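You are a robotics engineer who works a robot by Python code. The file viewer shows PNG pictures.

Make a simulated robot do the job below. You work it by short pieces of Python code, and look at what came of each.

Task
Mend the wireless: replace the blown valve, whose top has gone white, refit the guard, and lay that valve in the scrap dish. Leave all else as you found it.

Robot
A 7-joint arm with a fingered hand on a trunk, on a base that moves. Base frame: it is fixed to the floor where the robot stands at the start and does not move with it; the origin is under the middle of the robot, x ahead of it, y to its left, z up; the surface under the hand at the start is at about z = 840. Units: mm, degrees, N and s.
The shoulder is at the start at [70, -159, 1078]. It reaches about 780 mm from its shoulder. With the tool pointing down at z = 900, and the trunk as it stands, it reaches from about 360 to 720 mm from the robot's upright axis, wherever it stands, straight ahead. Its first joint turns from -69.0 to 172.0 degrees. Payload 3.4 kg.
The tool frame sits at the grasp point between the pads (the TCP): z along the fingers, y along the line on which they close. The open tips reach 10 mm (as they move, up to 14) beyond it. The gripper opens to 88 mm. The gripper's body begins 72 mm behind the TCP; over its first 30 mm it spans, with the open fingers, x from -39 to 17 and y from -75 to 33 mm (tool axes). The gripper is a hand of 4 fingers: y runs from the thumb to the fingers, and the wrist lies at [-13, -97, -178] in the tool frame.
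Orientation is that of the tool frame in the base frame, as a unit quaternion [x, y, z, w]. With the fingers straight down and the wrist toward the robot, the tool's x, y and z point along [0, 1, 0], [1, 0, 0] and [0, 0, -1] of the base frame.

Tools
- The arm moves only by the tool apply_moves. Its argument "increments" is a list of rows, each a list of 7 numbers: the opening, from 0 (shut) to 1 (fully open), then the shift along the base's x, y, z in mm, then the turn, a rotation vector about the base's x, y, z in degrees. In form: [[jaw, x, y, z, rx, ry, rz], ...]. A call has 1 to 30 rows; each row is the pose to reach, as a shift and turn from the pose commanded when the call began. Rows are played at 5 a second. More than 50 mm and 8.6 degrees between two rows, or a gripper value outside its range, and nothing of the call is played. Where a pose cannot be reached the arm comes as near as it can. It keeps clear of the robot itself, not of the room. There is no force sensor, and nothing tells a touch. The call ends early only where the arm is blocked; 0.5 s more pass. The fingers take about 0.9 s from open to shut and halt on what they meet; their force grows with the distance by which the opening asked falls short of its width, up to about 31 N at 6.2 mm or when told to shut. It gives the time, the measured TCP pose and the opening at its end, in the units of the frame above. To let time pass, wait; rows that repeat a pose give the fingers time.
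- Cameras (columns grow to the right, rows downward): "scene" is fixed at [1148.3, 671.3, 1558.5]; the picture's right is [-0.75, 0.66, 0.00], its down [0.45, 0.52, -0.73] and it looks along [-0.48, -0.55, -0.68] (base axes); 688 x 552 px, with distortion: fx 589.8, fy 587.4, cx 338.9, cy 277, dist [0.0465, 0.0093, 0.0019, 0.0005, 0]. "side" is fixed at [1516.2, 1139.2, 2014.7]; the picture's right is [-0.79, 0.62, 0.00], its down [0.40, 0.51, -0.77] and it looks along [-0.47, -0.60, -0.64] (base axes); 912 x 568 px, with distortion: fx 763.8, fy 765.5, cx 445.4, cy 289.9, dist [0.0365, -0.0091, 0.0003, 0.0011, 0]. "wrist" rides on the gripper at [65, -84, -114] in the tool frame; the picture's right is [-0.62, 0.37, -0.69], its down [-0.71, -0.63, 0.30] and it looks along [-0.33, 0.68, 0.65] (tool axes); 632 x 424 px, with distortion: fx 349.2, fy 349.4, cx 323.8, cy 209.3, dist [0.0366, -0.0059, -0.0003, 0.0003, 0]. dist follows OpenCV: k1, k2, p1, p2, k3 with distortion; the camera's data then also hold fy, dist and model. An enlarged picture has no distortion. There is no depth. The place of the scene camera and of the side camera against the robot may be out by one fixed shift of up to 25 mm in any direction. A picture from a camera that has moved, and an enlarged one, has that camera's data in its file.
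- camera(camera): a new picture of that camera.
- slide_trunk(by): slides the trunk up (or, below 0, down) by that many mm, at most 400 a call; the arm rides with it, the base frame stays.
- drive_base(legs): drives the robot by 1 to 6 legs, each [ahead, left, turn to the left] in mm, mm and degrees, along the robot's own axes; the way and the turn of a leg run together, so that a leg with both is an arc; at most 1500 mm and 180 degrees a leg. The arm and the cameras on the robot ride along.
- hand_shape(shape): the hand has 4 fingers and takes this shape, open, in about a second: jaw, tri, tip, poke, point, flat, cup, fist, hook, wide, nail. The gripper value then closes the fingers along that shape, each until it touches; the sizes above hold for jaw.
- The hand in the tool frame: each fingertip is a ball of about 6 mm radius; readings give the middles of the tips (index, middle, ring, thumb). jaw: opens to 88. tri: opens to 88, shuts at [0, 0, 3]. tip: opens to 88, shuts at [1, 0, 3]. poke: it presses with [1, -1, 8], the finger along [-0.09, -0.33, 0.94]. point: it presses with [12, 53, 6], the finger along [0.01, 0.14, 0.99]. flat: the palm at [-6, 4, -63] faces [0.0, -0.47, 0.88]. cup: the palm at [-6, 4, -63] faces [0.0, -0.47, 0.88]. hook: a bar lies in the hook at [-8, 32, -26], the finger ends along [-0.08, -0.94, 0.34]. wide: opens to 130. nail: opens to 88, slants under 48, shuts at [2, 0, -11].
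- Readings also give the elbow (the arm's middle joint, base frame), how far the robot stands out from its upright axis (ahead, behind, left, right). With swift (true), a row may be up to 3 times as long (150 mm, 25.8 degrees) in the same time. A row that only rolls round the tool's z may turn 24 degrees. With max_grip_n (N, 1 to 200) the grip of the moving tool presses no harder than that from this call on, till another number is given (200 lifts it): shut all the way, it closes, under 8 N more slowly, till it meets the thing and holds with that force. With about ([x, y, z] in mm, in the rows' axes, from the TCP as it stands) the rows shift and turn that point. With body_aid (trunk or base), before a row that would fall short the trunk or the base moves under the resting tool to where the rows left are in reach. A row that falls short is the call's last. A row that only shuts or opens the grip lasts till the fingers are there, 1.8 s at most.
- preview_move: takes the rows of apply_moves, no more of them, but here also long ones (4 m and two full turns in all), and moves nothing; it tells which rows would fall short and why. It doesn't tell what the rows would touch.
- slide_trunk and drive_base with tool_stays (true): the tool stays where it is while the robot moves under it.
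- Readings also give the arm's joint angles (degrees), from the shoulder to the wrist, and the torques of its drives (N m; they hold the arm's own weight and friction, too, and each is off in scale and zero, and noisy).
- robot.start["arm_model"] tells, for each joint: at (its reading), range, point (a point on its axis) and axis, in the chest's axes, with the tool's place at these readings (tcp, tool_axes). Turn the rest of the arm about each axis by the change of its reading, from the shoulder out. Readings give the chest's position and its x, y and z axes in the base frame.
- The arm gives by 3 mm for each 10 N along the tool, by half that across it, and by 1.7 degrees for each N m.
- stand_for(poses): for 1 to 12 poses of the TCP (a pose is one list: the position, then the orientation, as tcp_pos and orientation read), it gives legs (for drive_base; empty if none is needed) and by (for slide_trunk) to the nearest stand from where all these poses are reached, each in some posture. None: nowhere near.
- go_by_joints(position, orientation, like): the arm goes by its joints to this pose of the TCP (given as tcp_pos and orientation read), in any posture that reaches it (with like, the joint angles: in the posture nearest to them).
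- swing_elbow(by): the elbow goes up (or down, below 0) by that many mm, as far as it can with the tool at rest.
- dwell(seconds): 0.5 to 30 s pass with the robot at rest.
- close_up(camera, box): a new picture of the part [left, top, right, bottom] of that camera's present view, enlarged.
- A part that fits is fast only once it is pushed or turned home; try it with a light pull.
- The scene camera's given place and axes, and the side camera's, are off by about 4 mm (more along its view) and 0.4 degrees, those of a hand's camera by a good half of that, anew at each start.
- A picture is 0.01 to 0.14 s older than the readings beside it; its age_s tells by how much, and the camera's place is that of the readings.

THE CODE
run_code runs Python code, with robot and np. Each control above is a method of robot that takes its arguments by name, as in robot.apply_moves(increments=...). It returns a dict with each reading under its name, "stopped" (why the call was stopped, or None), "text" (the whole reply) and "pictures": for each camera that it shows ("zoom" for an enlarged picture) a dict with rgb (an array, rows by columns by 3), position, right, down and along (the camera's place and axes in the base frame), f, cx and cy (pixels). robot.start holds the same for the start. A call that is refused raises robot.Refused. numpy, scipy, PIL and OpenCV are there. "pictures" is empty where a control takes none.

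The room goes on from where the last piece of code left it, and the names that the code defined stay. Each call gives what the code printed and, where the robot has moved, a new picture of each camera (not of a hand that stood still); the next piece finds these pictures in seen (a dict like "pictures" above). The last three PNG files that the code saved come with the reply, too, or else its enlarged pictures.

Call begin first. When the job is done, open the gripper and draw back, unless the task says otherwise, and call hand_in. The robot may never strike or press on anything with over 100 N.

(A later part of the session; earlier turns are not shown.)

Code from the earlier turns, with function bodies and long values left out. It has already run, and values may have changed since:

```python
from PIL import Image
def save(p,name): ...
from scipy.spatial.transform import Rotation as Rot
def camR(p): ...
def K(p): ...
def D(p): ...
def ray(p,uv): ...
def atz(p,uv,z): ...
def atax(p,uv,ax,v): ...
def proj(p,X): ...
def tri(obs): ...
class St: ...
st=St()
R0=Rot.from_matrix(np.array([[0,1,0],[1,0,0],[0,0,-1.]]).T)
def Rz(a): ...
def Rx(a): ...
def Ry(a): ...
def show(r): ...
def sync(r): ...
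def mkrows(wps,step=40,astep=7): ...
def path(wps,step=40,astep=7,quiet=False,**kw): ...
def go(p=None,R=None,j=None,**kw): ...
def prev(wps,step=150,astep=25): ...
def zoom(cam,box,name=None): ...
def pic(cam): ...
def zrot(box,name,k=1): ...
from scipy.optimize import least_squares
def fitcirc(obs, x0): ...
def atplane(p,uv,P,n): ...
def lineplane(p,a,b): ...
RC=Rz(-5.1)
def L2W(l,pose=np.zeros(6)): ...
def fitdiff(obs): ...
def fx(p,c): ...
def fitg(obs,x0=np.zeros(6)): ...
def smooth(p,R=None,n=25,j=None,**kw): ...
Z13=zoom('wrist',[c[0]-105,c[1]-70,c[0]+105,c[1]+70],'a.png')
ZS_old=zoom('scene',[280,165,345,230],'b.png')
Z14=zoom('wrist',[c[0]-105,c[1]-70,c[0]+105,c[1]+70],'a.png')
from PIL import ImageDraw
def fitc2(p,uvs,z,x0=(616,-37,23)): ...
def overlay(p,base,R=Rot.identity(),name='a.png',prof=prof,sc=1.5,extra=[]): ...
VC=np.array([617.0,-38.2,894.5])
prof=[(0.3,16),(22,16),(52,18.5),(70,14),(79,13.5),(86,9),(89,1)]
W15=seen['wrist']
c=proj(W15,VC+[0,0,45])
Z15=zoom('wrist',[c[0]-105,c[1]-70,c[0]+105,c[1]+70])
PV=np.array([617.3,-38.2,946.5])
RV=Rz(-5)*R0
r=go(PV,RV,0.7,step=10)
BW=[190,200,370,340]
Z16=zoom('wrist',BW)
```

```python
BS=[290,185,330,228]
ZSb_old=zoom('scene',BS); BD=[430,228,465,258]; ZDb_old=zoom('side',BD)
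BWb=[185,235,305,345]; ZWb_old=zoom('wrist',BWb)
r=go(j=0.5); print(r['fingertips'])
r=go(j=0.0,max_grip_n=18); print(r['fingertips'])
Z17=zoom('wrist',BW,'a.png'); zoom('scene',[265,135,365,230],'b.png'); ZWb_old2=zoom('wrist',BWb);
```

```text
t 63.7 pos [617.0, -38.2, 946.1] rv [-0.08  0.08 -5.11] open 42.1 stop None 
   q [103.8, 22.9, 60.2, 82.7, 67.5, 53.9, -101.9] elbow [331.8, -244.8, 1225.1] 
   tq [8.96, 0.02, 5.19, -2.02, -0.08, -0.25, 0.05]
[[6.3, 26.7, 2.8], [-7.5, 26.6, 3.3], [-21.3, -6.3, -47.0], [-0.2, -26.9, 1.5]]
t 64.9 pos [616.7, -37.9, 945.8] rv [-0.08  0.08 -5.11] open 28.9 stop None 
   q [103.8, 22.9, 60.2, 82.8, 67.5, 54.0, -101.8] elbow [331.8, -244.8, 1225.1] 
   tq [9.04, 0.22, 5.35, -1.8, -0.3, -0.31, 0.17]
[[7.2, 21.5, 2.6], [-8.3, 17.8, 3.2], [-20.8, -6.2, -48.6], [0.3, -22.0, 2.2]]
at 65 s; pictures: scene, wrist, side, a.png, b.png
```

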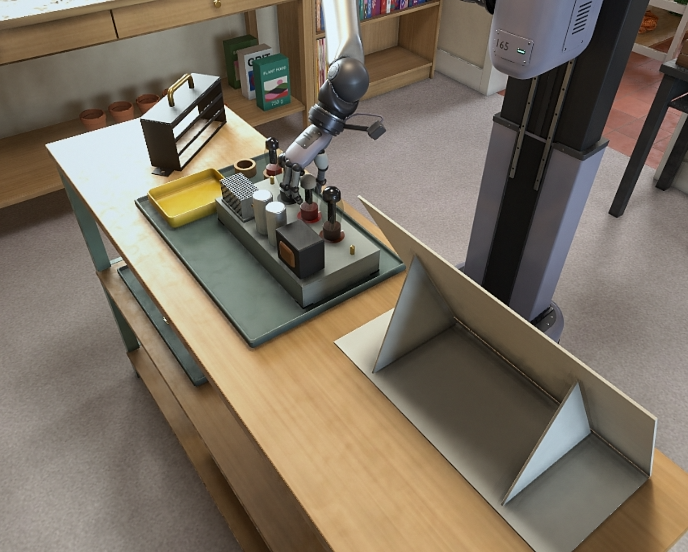

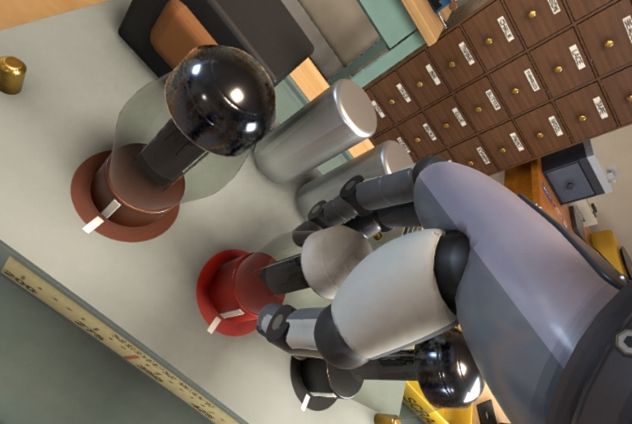

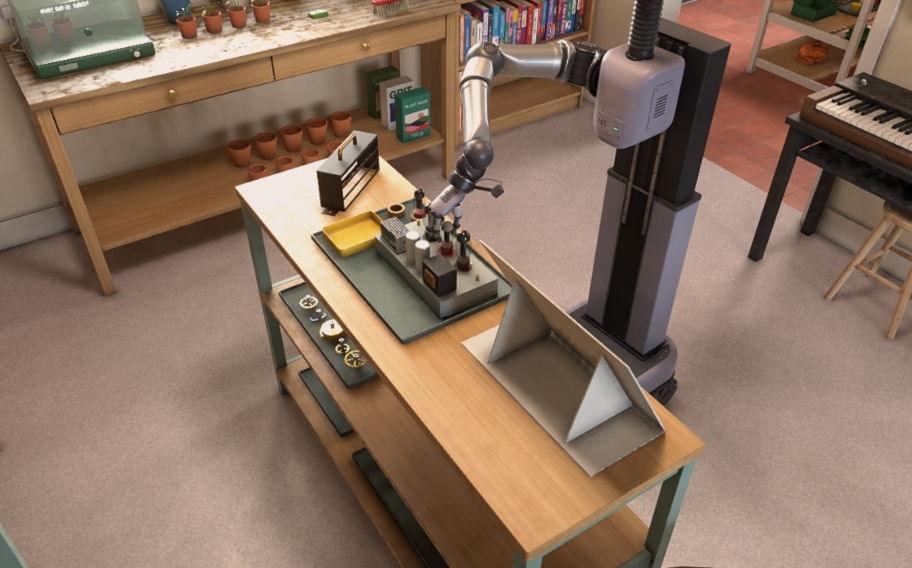

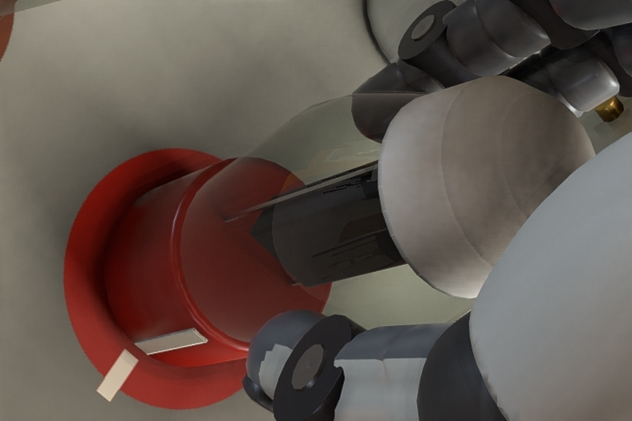

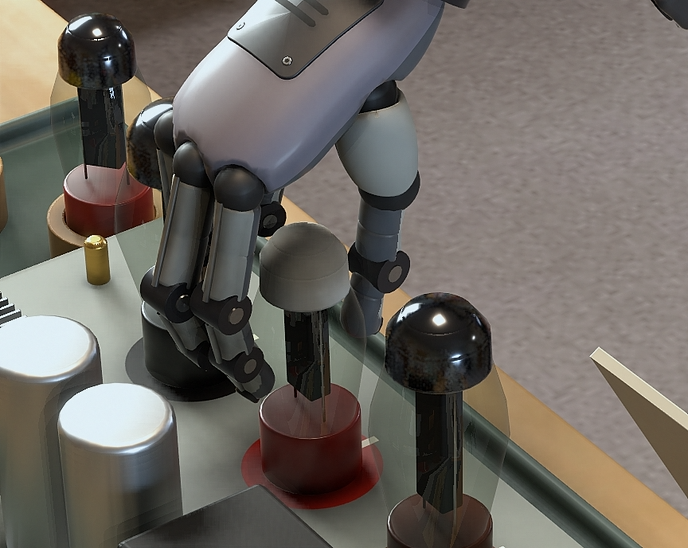

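```python
r=go(PV+[0,0,8],step=1); print(r['fingertips'])
zoom('wrist',BW,'a.png'); zoom('scene',[265,135,365,230],'b.png');
```

```text
t 66.9 pos [617.7, -38.7, 955.6] rv [ 0.    0.16 -5.11] open 25.3 stop None 
   q [104.7, 23.1, 60.5, 82.9, 68.6, 54.5, -102.8] elbow [331.2, -245.6, 1229.7] 
   tq [9.55, -0.2, 5.38, -2.4, -0.24, -0.17, 0.05]
[[7.0, 20.0, 4.2], [-7.1, 18.6, 2.6], [-19.8, -4.9, -54.8], [-0.2, -21.3, 1.6]]
at 67 s; pictures: scene, wrist, side, a.png, b.png
```

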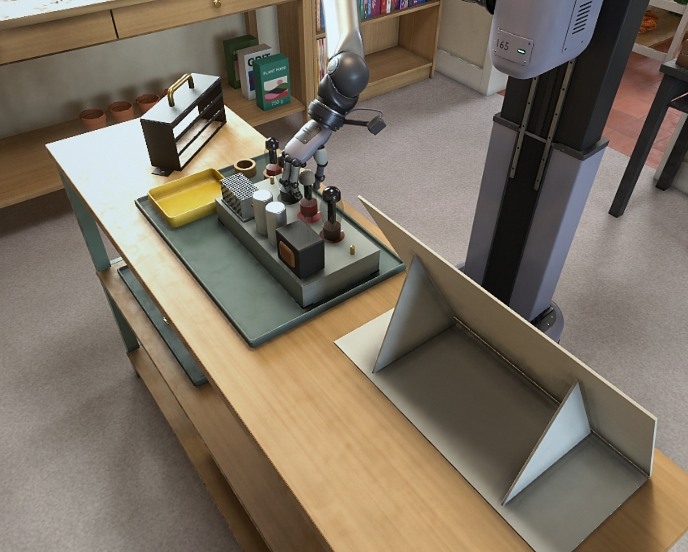

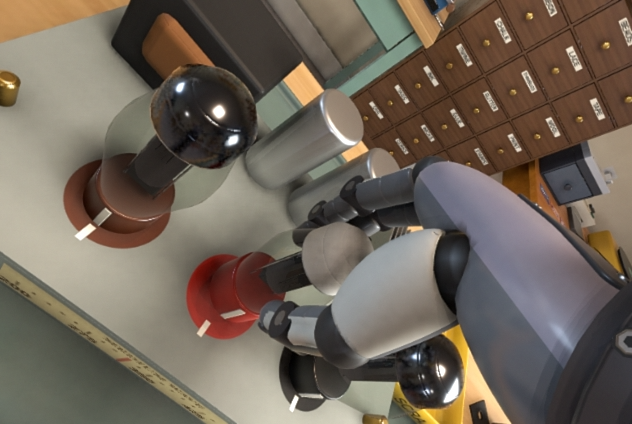

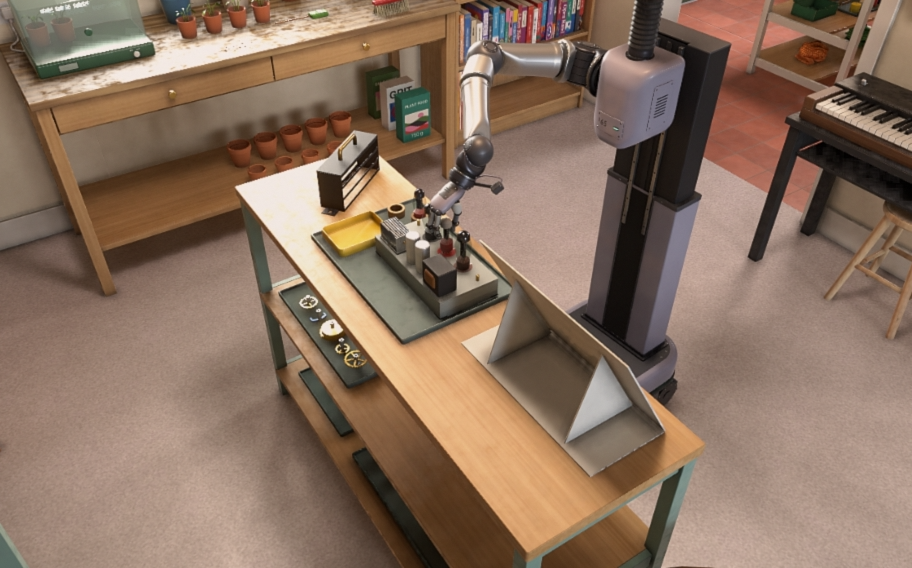

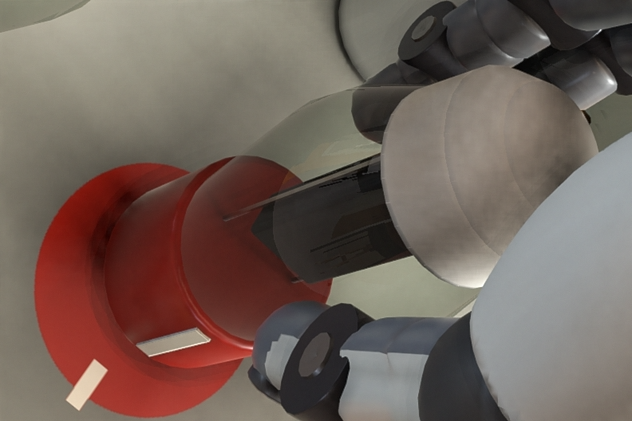

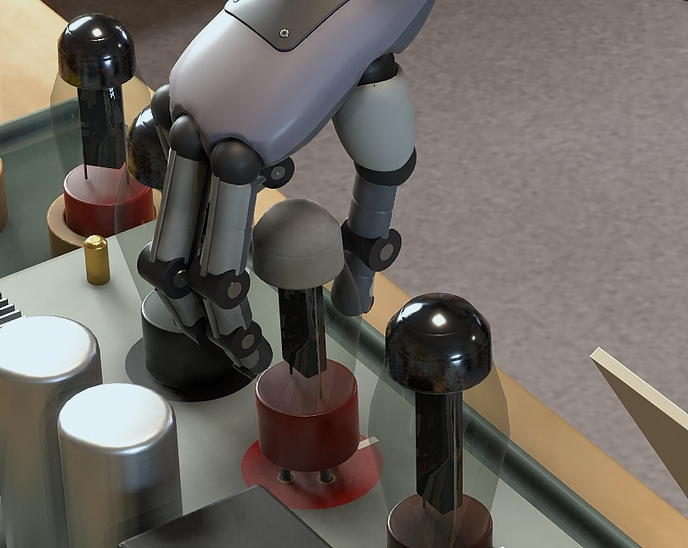

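```python
ZS_p8=zoom('scene',BS)
r=go(PV+[0,0,18],step=2); print(r['fingertips'])
ZS_p18=zoom('scene',BS,'a.png'); ZD_p18=zoom('side',BD,'b.png'); ZW_p18=zoom('wrist',BW,'c.png')
```

```text
t 68.3 pos [617.5, -38.2, 964.3] rv [ 0.    0.16 -5.11] open 25.3 stop None 
   q [105.7, 23.3, 60.9, 83.2, 69.5, 55.2, -103.4] elbow [327.1, -244.7, 1237.1] 
   tq [9.39, 0.33, 5.52, -2.18, -0.13, -0.16, 0.07]
[[7.0, 20.0, 4.2], [-7.1, 18.6, 2.6], [-19.8, -4.9, -54.8], [-0.2, -21.3, 1.6]]
at 68 s; pictures: scene, wrist, side, a.png, b.png, c.png
```

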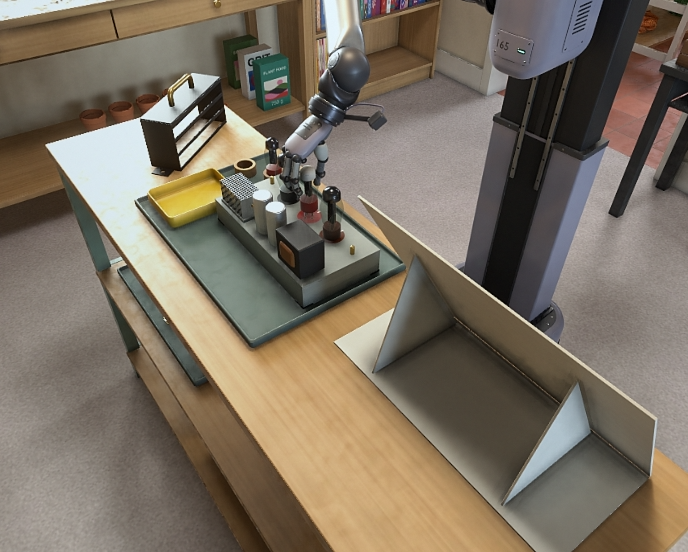

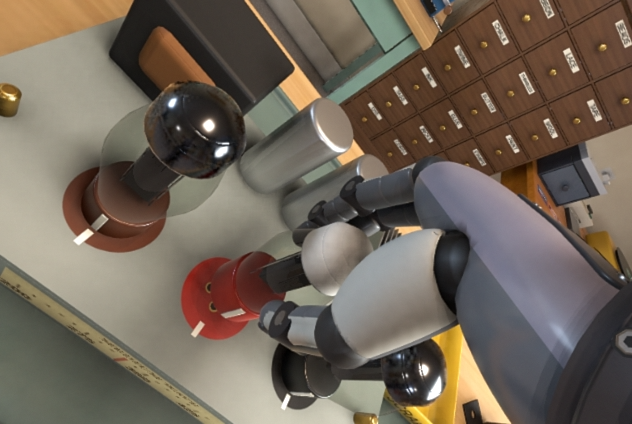

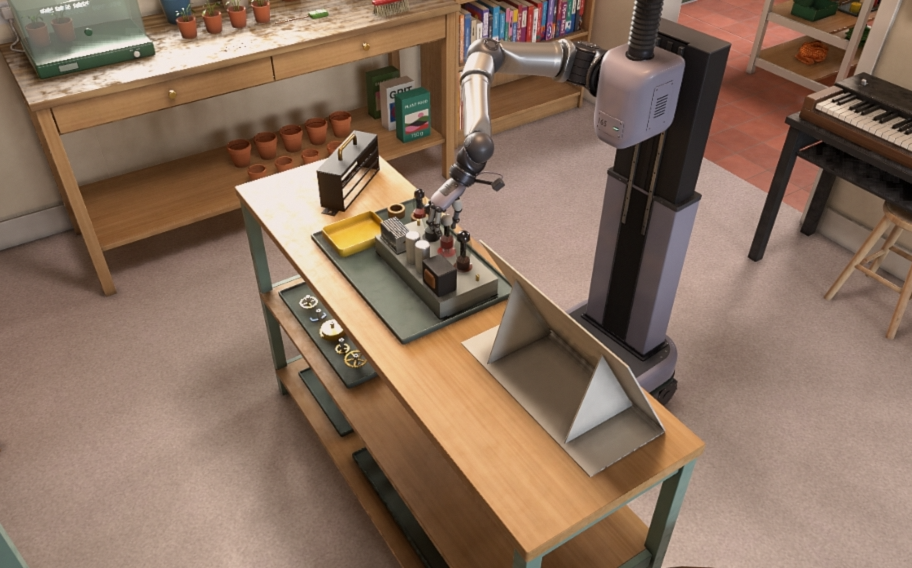

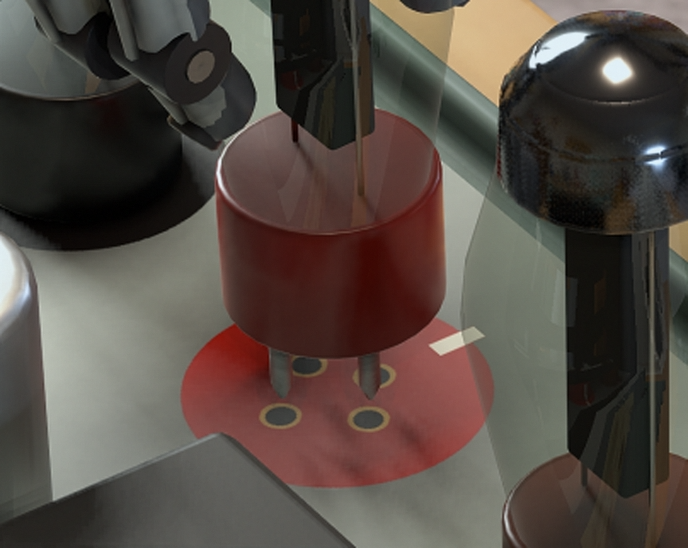

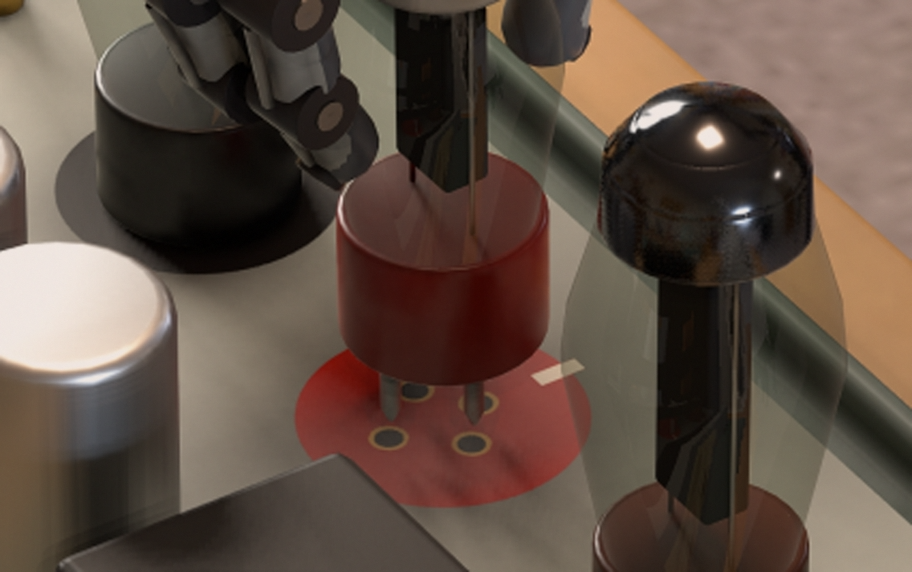

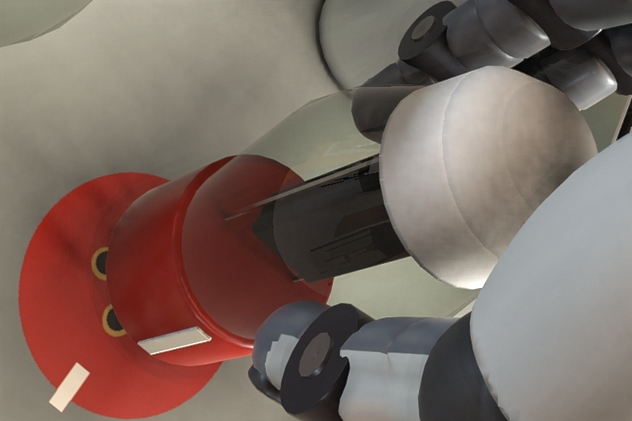

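```python
r=go(PV+[0,0,60],step=8)
ZS_sock=zoom('scene',BS,'a.png'); ZD_sock=zoom('side',BD)
W18=pic('wrist'); c=proj(W18,VC); Z18=zoom('wrist',[c[0]-60,c[1]-40,c[0]+60,c[1]+40],'b.png')
r=go(PV+[0,0,130],step=15)
RING=np.array([581.6,-298.1,867.5])
prev([([RING[0],RING[1],1076],None,None),([RING[0],RING[1],910],None,None),([RING[0],RING[1],1000],None,None),([553,-232.5,1000],Rz(36)*R0,None),([553,-232.5,910],Rz(36)*R0,None)])
```

```text
t 69.9 pos [617.3, -36.9, 1008.3] rv [ 0.08  0.08 -5.11] open 25.3 stop None 
   q [110.1, 24.1, 62.7, 83.9, 74.2, 58.3, -107.1] elbow [324.1, -249.7, 1258.1] 
   tq [9.36, 0.05, 5.57, -1.95, -0.16, -0.18, 0.06]
t 71.3 pos [616.6, -38.0, 1077.9] rv [-0.08  0.24 -5.11] open 25.3 stop None 
   q [115.2, 24.5, 67.7, 81.4, 80.8, 64.6, -114.2] elbow [317.3, -249.7, 1280.4] 
   tq [9.2, 0.28, 5.5, -2.26, -0.14, -0.23, 0.07]
would fall short: row 7, 8 (row 7: joint 7 at its end (1 is at the shoulder); short by 23.0 mm and 15.0 degrees; another posture of the arm reaches the last pose; with body_aid the robot looks for a place from which the rows are in reach)
fingertips at the last pose, as now bent (base frame): [[565.0, -215.0, 907.0], [572.0, -227.0, 908.0], [562.0, -252.0, 965.0], [536.0, -245.0, 909.0]]
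at 71 s; pictures: scene, wrist, side, a.png, b.png
```

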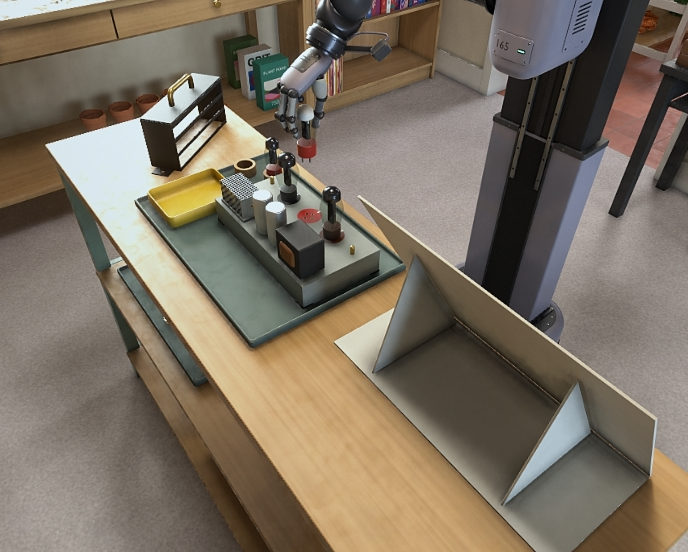

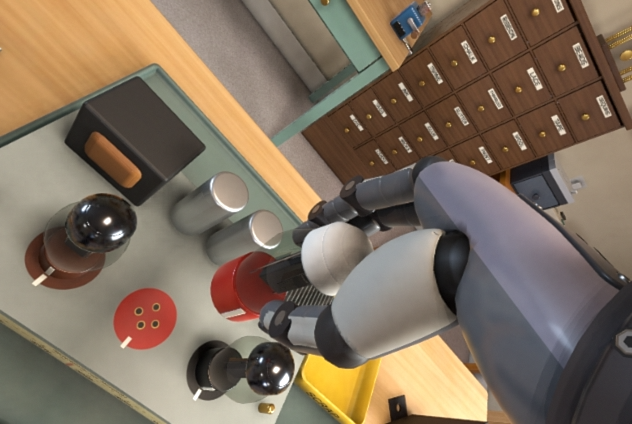

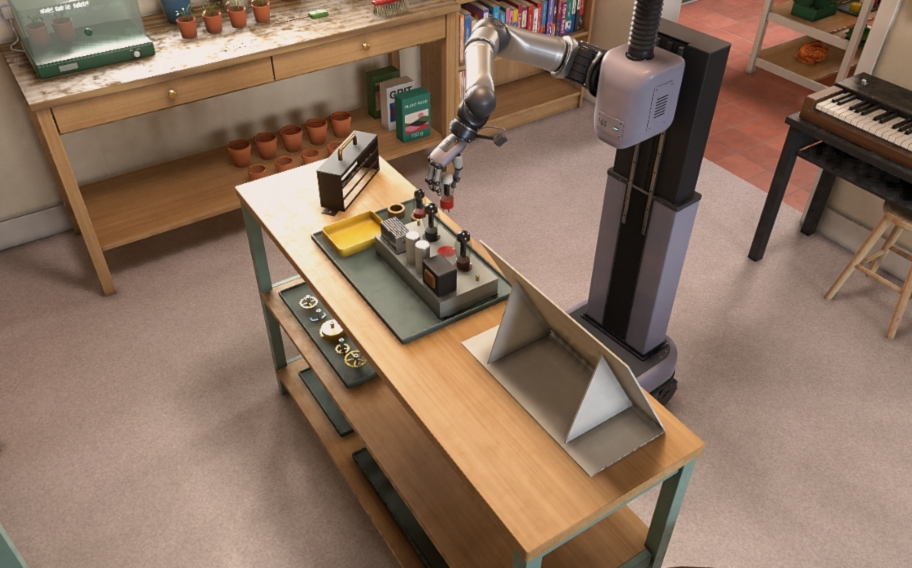

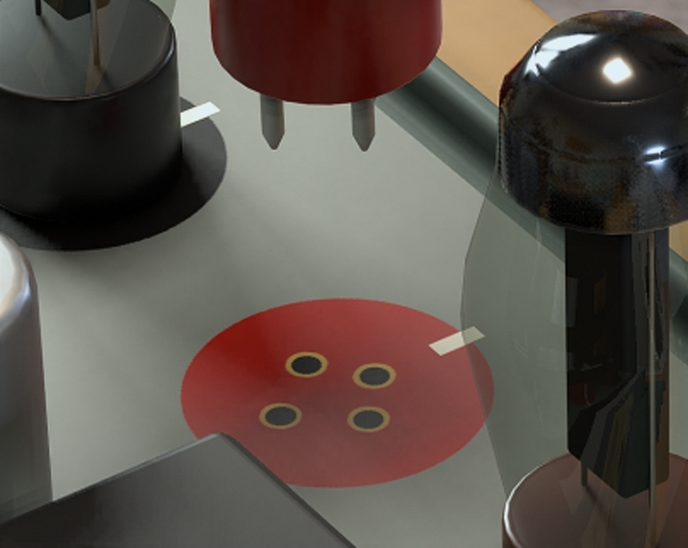

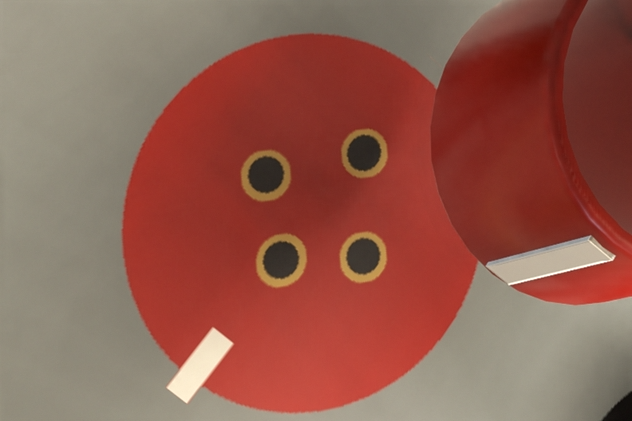

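```python
print([ (RC.inv().apply(atz(Z18,uv,894.5)-VC)) for uv in [(265.5,175.5),(364.5,153),(281,260),(363,257),(177,395),(223,336)]])
BR=[228,140,264,182]
ZS_ring=zoom('scene',BR)
r=smooth([RING[0],RING[1],1070],n=14)
W19=pic('wrist'); c=proj(W19,RING); Z19=zoom('wrist',[c[0]-60,c[1]-40,c[0]+60,c[1]+40],'a.png')
r=smooth([RING[0],RING[1],950],n=10)
W20=pic('wrist'); Z20=zoom('wrist',[150,230,300,340],'b.png'); ZS20=zoom('scene',BR,'c.png')
```

```text
[array([-0.55,  7.6 ,  0.  ]), array([ 9.29, -0.39,  0.  ]), array([-6.89, -0.33,  0.  ]), array([-0.51, -8.31,  0.  ]), array([-25.13,  -0.38,   0.  ]), array([-17.38,  -0.41,   0.  ])]
t 74.5 pos [581.7, -299.6, 1071.0] rv [-0.08  0.24 -5.11] open 25.5 stop None 
   q [122.1, 62.6, 60.7, 90.6, 83.7, 58.2, -144.7] elbow [208.3, -397.3, 1244.5] 
   tq [6.85, -2.77, 6.16, -1.47, -0.1, -0.45, 0.16]
t 76.9 pos [582.4, -297.3, 950.8] rv [-0.08  0.24 -5.11] open 25.5 stop None 
   q [108.6, 62.4, 56.5, 91.8, 71.6, 43.4, -134.5] elbow [220.6, -395.1, 1211.0] 
   tq [6.56, -1.72, 5.88, -1.15, -0.12, -0.53, 0.16]
at 77 s; pictures: scene, wrist, side, a.png, b.png, c.png
```

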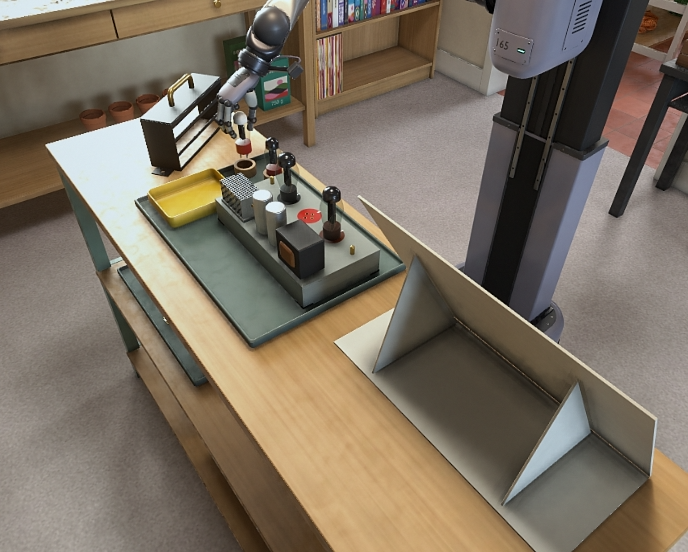

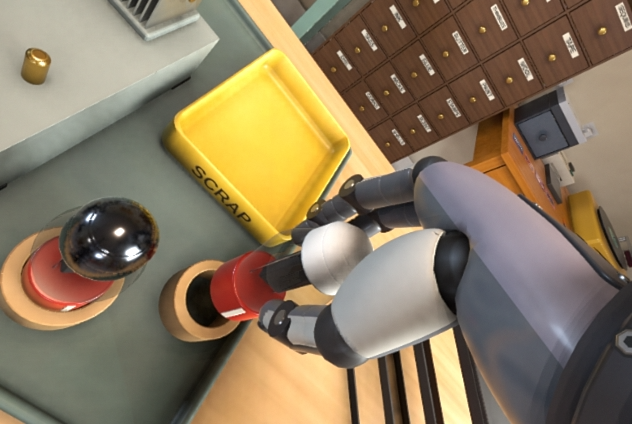

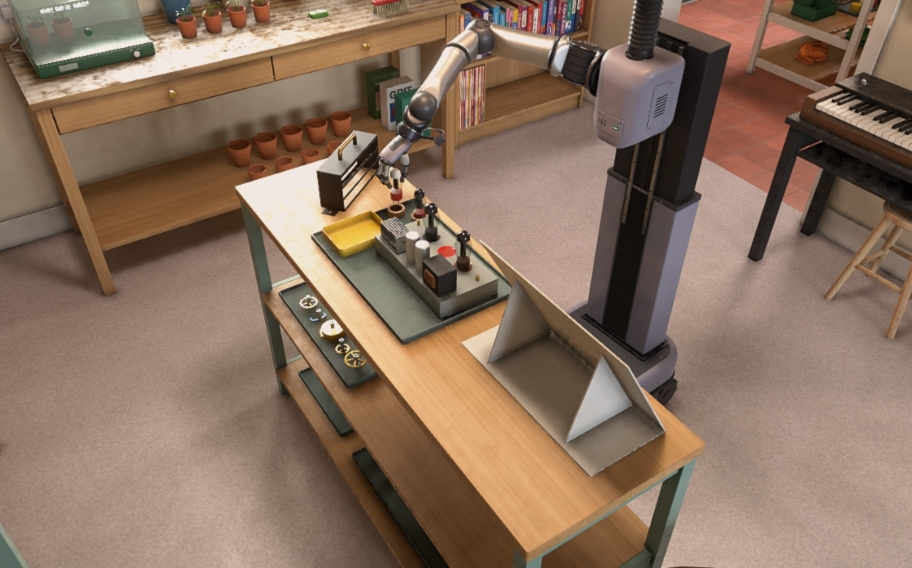

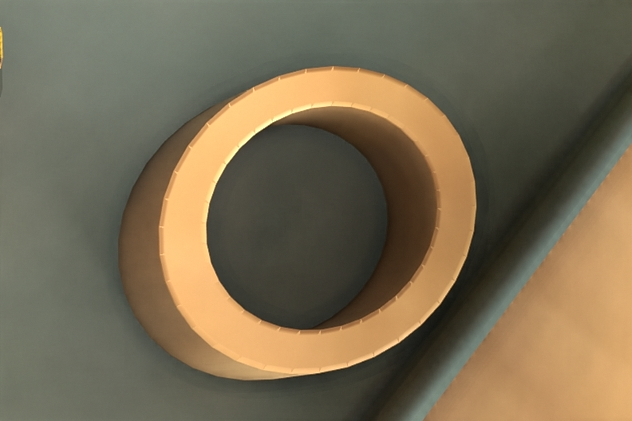

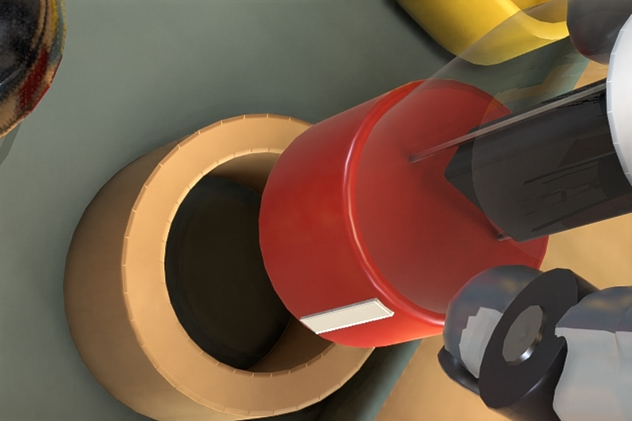

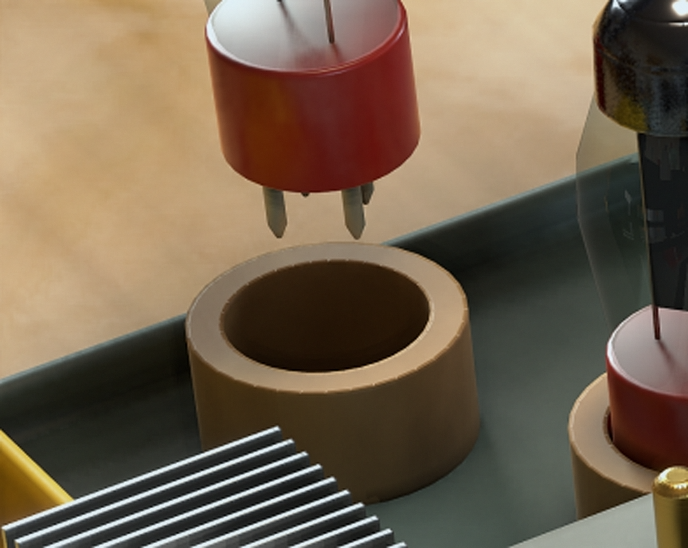

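```python
def fitcirc_px(obs,x0,r=None):
    # horizontal circle seen in several pictures; residual in mm at the circle
    def f(x):
        rr=x[3] if r is None else r
        return [np.linalg.norm(atz(p,uv,x[2])[:2]-x[:2])-rr for p,uvs in obs for uv in uvs]
    so=least_squares(f,x0 if r is None else x0[:3]); return so.x,round(np.abs(so.fun).max(),2)
A=fx(ZS20,'scene')
print('ring outer Z19',fitc2(Z19,[(160,240),(333,67),(476,200),(290,374),(230,102),(420,325)],867.5,(581,-298,23)))
print('ring inner Z19',fitc2(Z19,[(207,235),(330,106),(436,205),(305,330)],867.5,(581,-298,17)))
print('ring outer Z20',fitc2(Z20,[(122,270),(260,114),(250,415),(150,180),(345,385),(160,375)],867.5,(581,-298,23)))
ring=fitcirc_px([(Z20,[(122,270),(260,114),(250,415),(150,180),(345,385),(160,375)]),(A,[(186,320),(468,310),(330,394),(325,242)])],[581,-298,867,23]); print('ring',ring)
vb=fitcirc_px([(Z20,[(259,220),(275,162),(272,280),(300,322),(340,344)]),(A,[(222,147),(320,192),(419,135),(260,181),(385,175)])],[581,-298,898,16]); print('valve bottom',vb)
```

```text
ring outer Z19 (array([ 581.89, -299.37,   22.81]), np.float64(0.09719779784902727))
ring inner Z19 (array([ 581.89, -299.29,   16.59]), np.float64(0.07098354107163374))
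ring outer Z20 (array([ 581.57, -298.67,   22.75]), np.float64(0.31803469278798246))
ring (array([ 582.81, -299.82,  863.87,   23.05]), np.float64(0.31))
valve bottom (array([ 581.07, -296.96,  897.78,   15.8 ]), np.float64(0.5))
at 77 s; pictures: none, as the robot has not moved
```

```python
PR=np.array([RING[0]+1.5,RING[1]-2.4,924]); r=go(PR,step=5)
Z21=zoom('wrist',[150,230,300,340],'b.png'); ZS21=zoom('scene',BR,'c.png')
```

```text
t 78.4 pos [581.8, -300.2, 924.4] rv [-0.08  0.08 -5.11] open 25.5 stop None 
   q [105.6, 61.3, 55.2, 90.1, 69.6, 39.7, -132.6] elbow [221.9, -392.0, 1202.8] 
   tq [6.73, -1.67, 5.63, -1.61, -0.11, -0.53, 0.12]
at 78 s; pictures: scene, wrist, side, b.png, c.png
```

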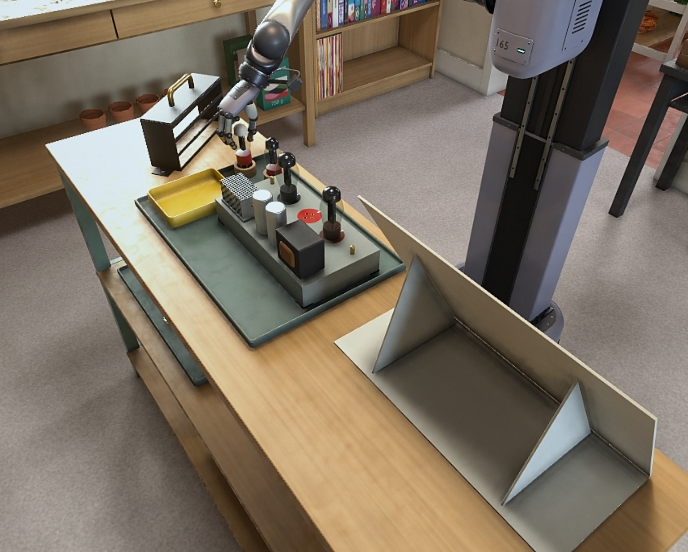

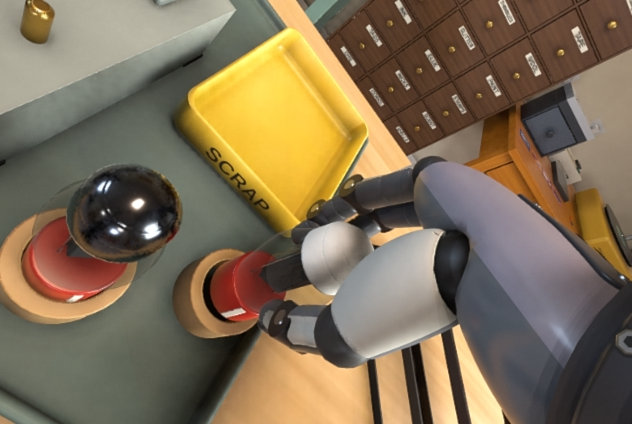

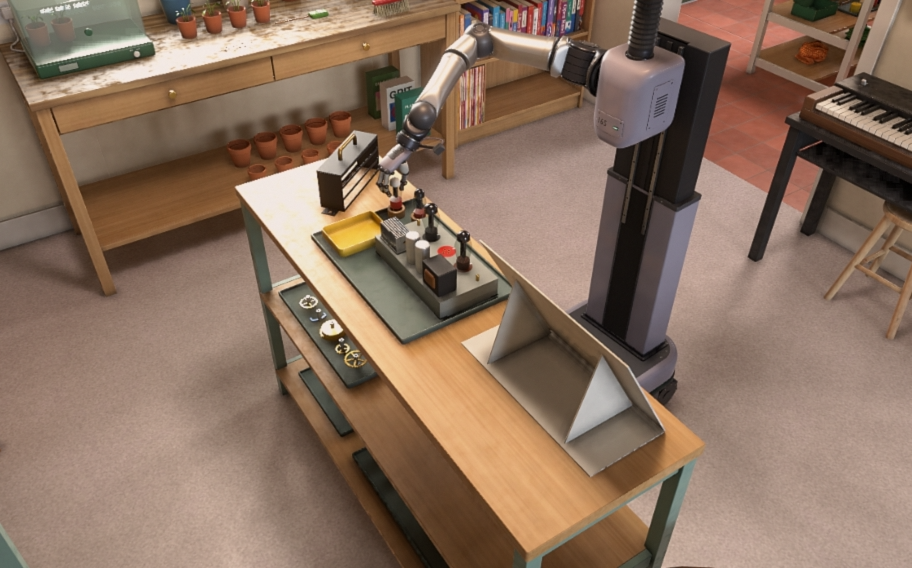

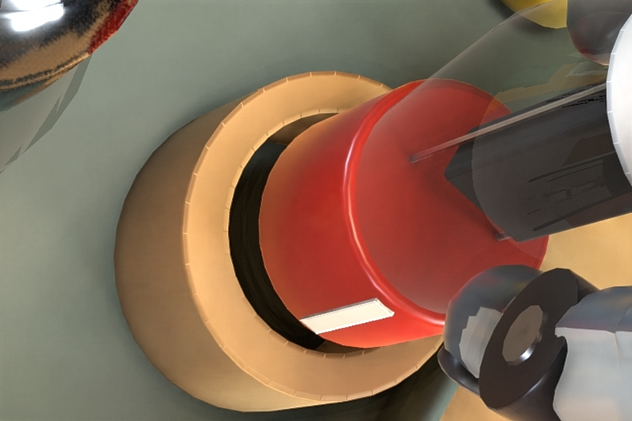

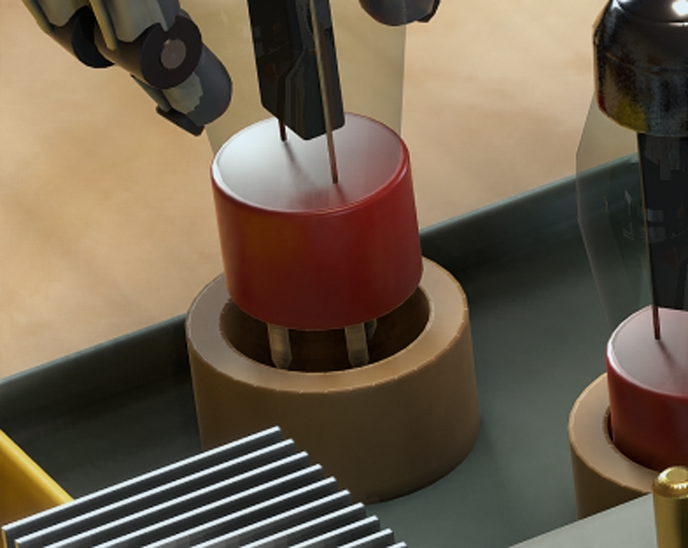

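```python
A=fx(ZS21,'scene')
ring=fitcirc_px([(Z21,[(183,225),(330,71),(320,404),(215,130),(420,367),(215,340)]),(A,[(186,320),(468,310),(330,394)])],[581,-298,867,23]); print('ring',ring)
vb=fitcirc_px([(Z21,[(259,220),(275,162),(272,280),(300,322),(340,344)]),(A,[(227,283),(325,330),(423,272),(265,319),(390,312)])],[581,-298,872,16]); print('valve bottom',vb)
print(ring[0]-vb[0])
```

```text
ring (array([ 583.54, -298.75,  864.72,   23.04]), np.float64(0.35))
valve bottom (array([ 582.82, -298.59,  872.07,   15.6 ]), np.float64(0.55))
[ 0.72 -0.15 -7.35  7.43]
at 78 s; pictures: none, as the robot has not moved
```

```python
PR=PR+[0.6,-0.2,0]; r=go(PR,step=5,quiet=True)
r=go(PR+[0,0,-11],step=1.5)
zoom('scene',BR,'a.png')
r=go(PR+[0,0,-15.5],step=1.5)
Z22=zoom('wrist',[150,230,300,340],'b.png'); ZS22=zoom('scene',BR,'c.png')
```

```text
t 81.1 pos [584.5, -299.2, 912.9] rv [-0.08  0.24 -5.11] open 24.7 stop None 
   q [104.2, 60.4, 54.8, 89.0, 68.8, 38.2, -131.7] elbow [226.9, -390.6, 1203.0] 
   tq [6.74, -1.56, 5.81, -1.57, 0.0, -0.52, 0.08]
t 82.4 pos [583.7, -301.4, 909.8] rv [ 0.    0.16 -5.11] open 24.6 stop None 
   q [103.8, 60.3, 54.6, 88.7, 68.5, 37.6, -131.4] elbow [229.1, -388.9, 1202.6] 
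   tq [6.36, -0.75, 4.86, -1.12, -0.05, -0.38, 0.11]
at 82 s; pictures: scene, wrist, side, a.png, b.png, c.png
```

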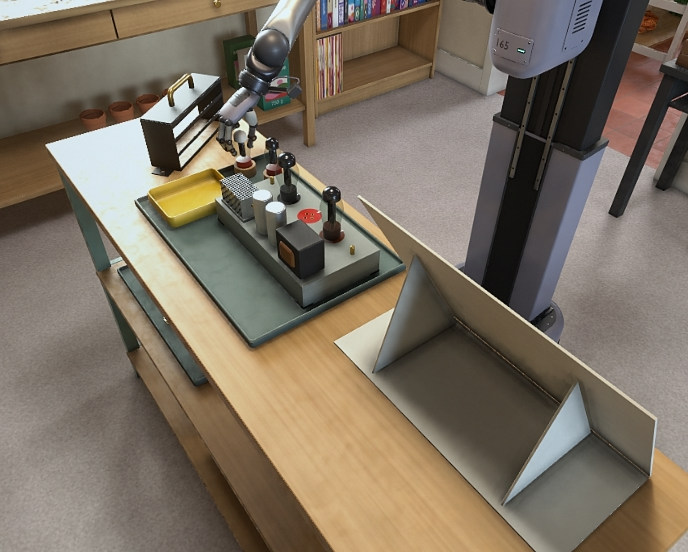

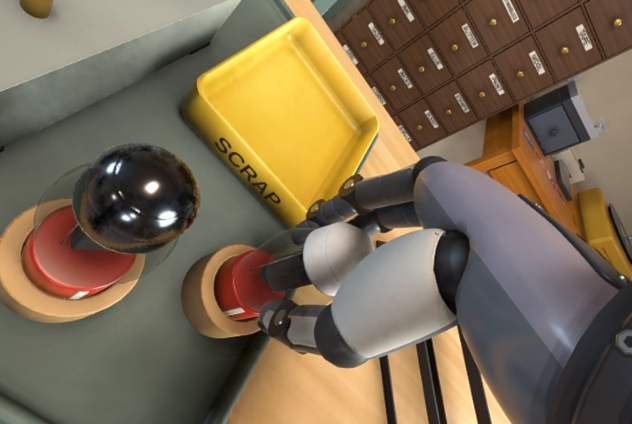

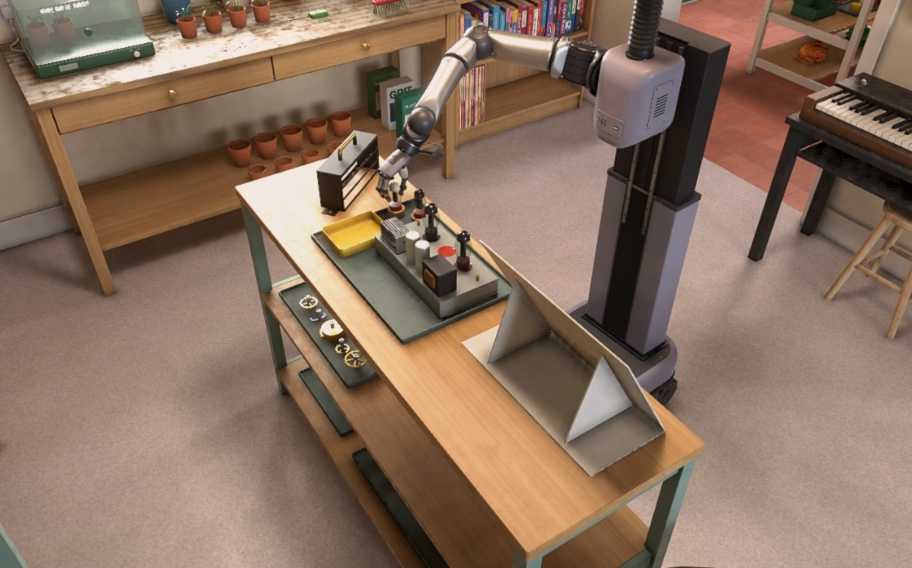

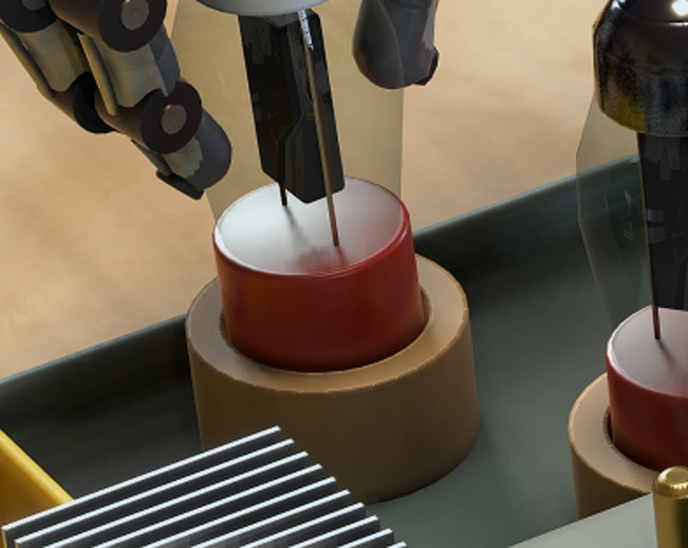

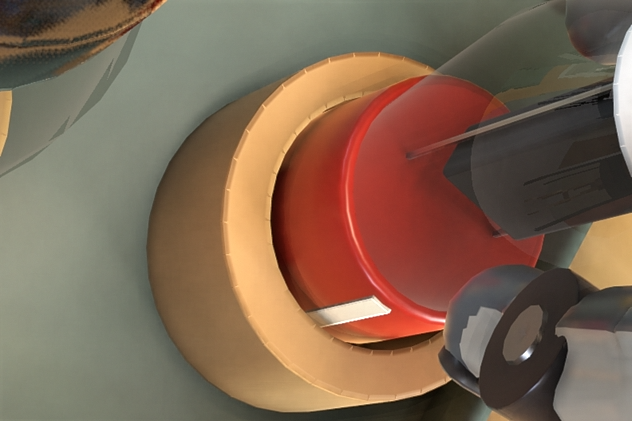

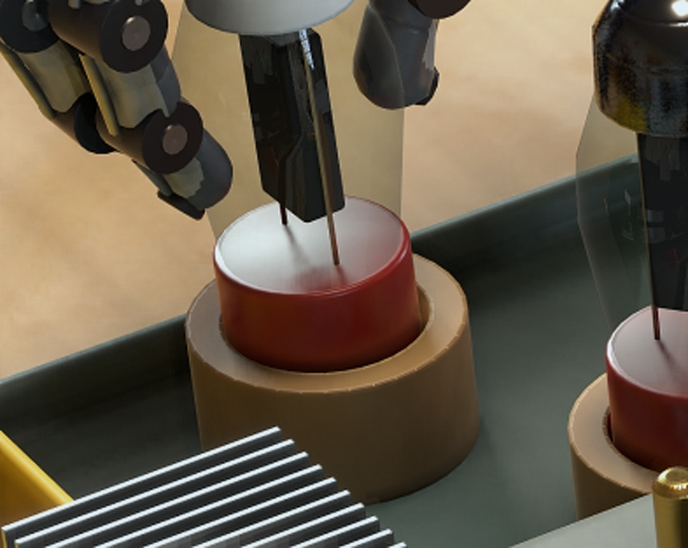

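```python
r=path([(None,None,0.3),(None,None,0.42),(None,None,0.55),(None,None,0.7),(None,None,0.7)]); print(r['fingertips'])
PR_park=st.pos.copy()
Z23=zoom('wrist',BW)
r=go(st.pos+[0,0,95],step=12)
zoom('scene',[220,110,300,190],'a.png')
SP=np.array([553,-232.6])
for a in (15,20,25):
    prev([([SP[0],SP[1],1005],Rz(a)*R0,None),([SP[0],SP[1],909],None,None),([SP[0],SP[1],1070],None,None)],step=50,astep=8)
```

```text
t 84.6 pos [584.2, -301.1, 907.9] rv [-0.08  0.24 -5.11] open 62.0 stop None 
   q [103.6, 60.1, 54.5, 88.5, 68.4, 37.4, -131.2] elbow [230.5, -389.2, 1198.6] 
   tq [6.78, -1.09, 5.57, -1.22, -0.04, -0.39, 0.08]
[[6.7, 37.2, 4.1], [-8.4, 37.3, 4.5], [-20.9, -5.4, -46.9], [0.0, -37.0, 3.3]]
t 86.7 pos [582.5, -300.8, 1004.2] rv [-0.08  0.24 -5.11] open 62.0 stop None 
   q [114.6, 63.4, 58.8, 91.7, 77.7, 50.0, -140.4] elbow [210.7, -398.0, 1224.8] 
   tq [6.84, -2.0, 6.13, -1.42, 0.02, -0.36, 0.05]
every row is in reach
fingertips at the last pose, as now bent (base frame): [[587.0, -216.0, 1067.0], [591.0, -231.0, 1067.0], [553.0, -254.0, 1118.0], [517.0, -242.0, 1068.0]]
every row is in reach
fingertips at the last pose, as now bent (base frame): [[585.0, -213.0, 1067.0], [590.0, -227.0, 1067.0], [554.0, -254.0, 1118.0], [518.0, -245.0, 1068.0]]
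would fall short: row 9, 10 (row 9: joint 7 at its end (1 is at the shoulder); short by 10.0 mm and 1.0 degrees; another posture of the arm reaches the last pose; with body_aid the robot looks for a place from which the rows are in reach)
fingertips at the last pose, as now bent (base frame): [[583.0, -211.0, 1067.0], [590.0, -224.0, 1067.0], [556.0, -254.0, 1118.0], [519.0, -248.0, 1068.0]]
at 87 s; pictures: scene, wrist, side, a.png
```

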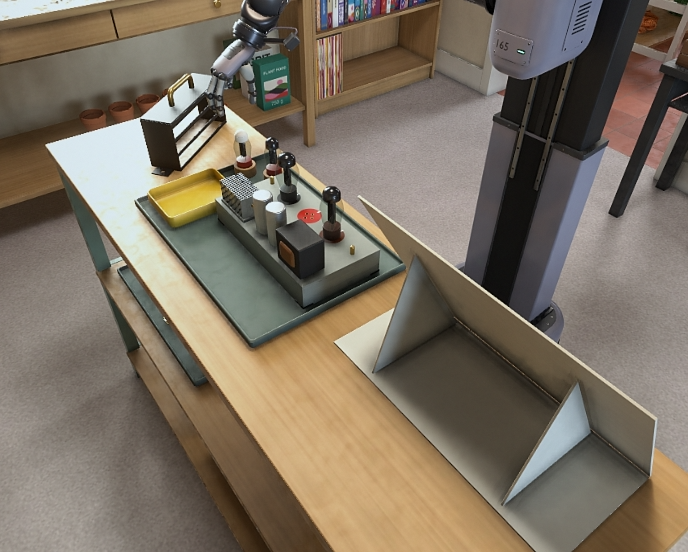

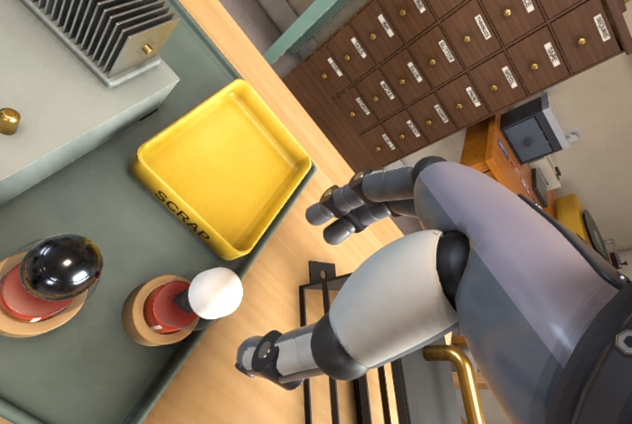

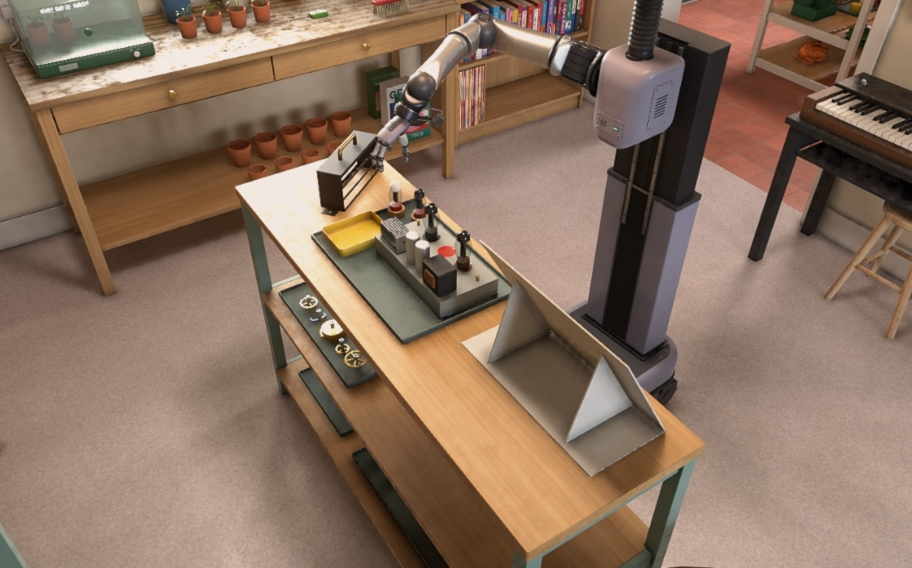

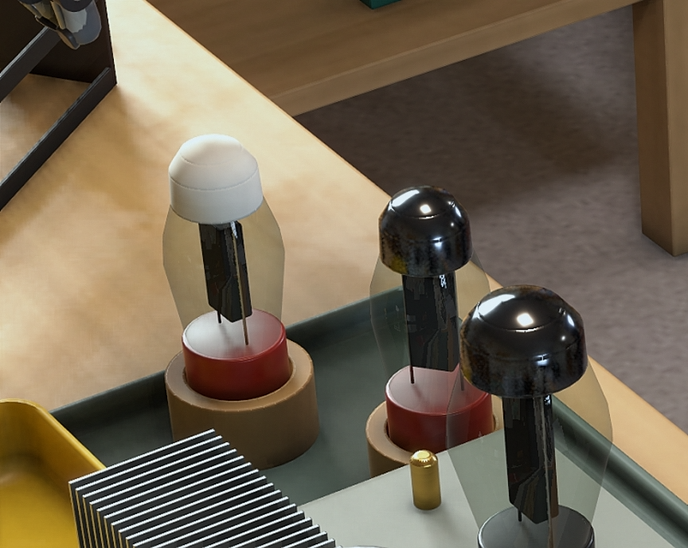

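```python
RS=Rz(20)*R0
r=go([SP[0],SP[1],1000],RS,0.7,step=20,astep=5)
SPB=np.array([553,-232.6,857.0])
W24=pic('wrist'); c=proj(W24,SPB+[0,0,45]); Z24=zoom('wrist',[c[0]-105,c[1]-70,c[0]+105,c[1]+70]); overlay(Z24,SPB,name='a.png',prof=prof)
```

```text
t 88.4 pos [551.7, -231.8, 1002.3] rv [-0.24  0.08 20.04] open 62.0 stop None 
   q [114.2, 65.0, 60.4, 99.7, 88.9, 45.2, -164.0] elbow [206.2, -402.2, 1221.3] 
   tq [6.63, -1.67, 6.12, -1.05, 0.06, -0.44, 0.14]
at 88 s; pictures: scene, wrist, side, a.png
```

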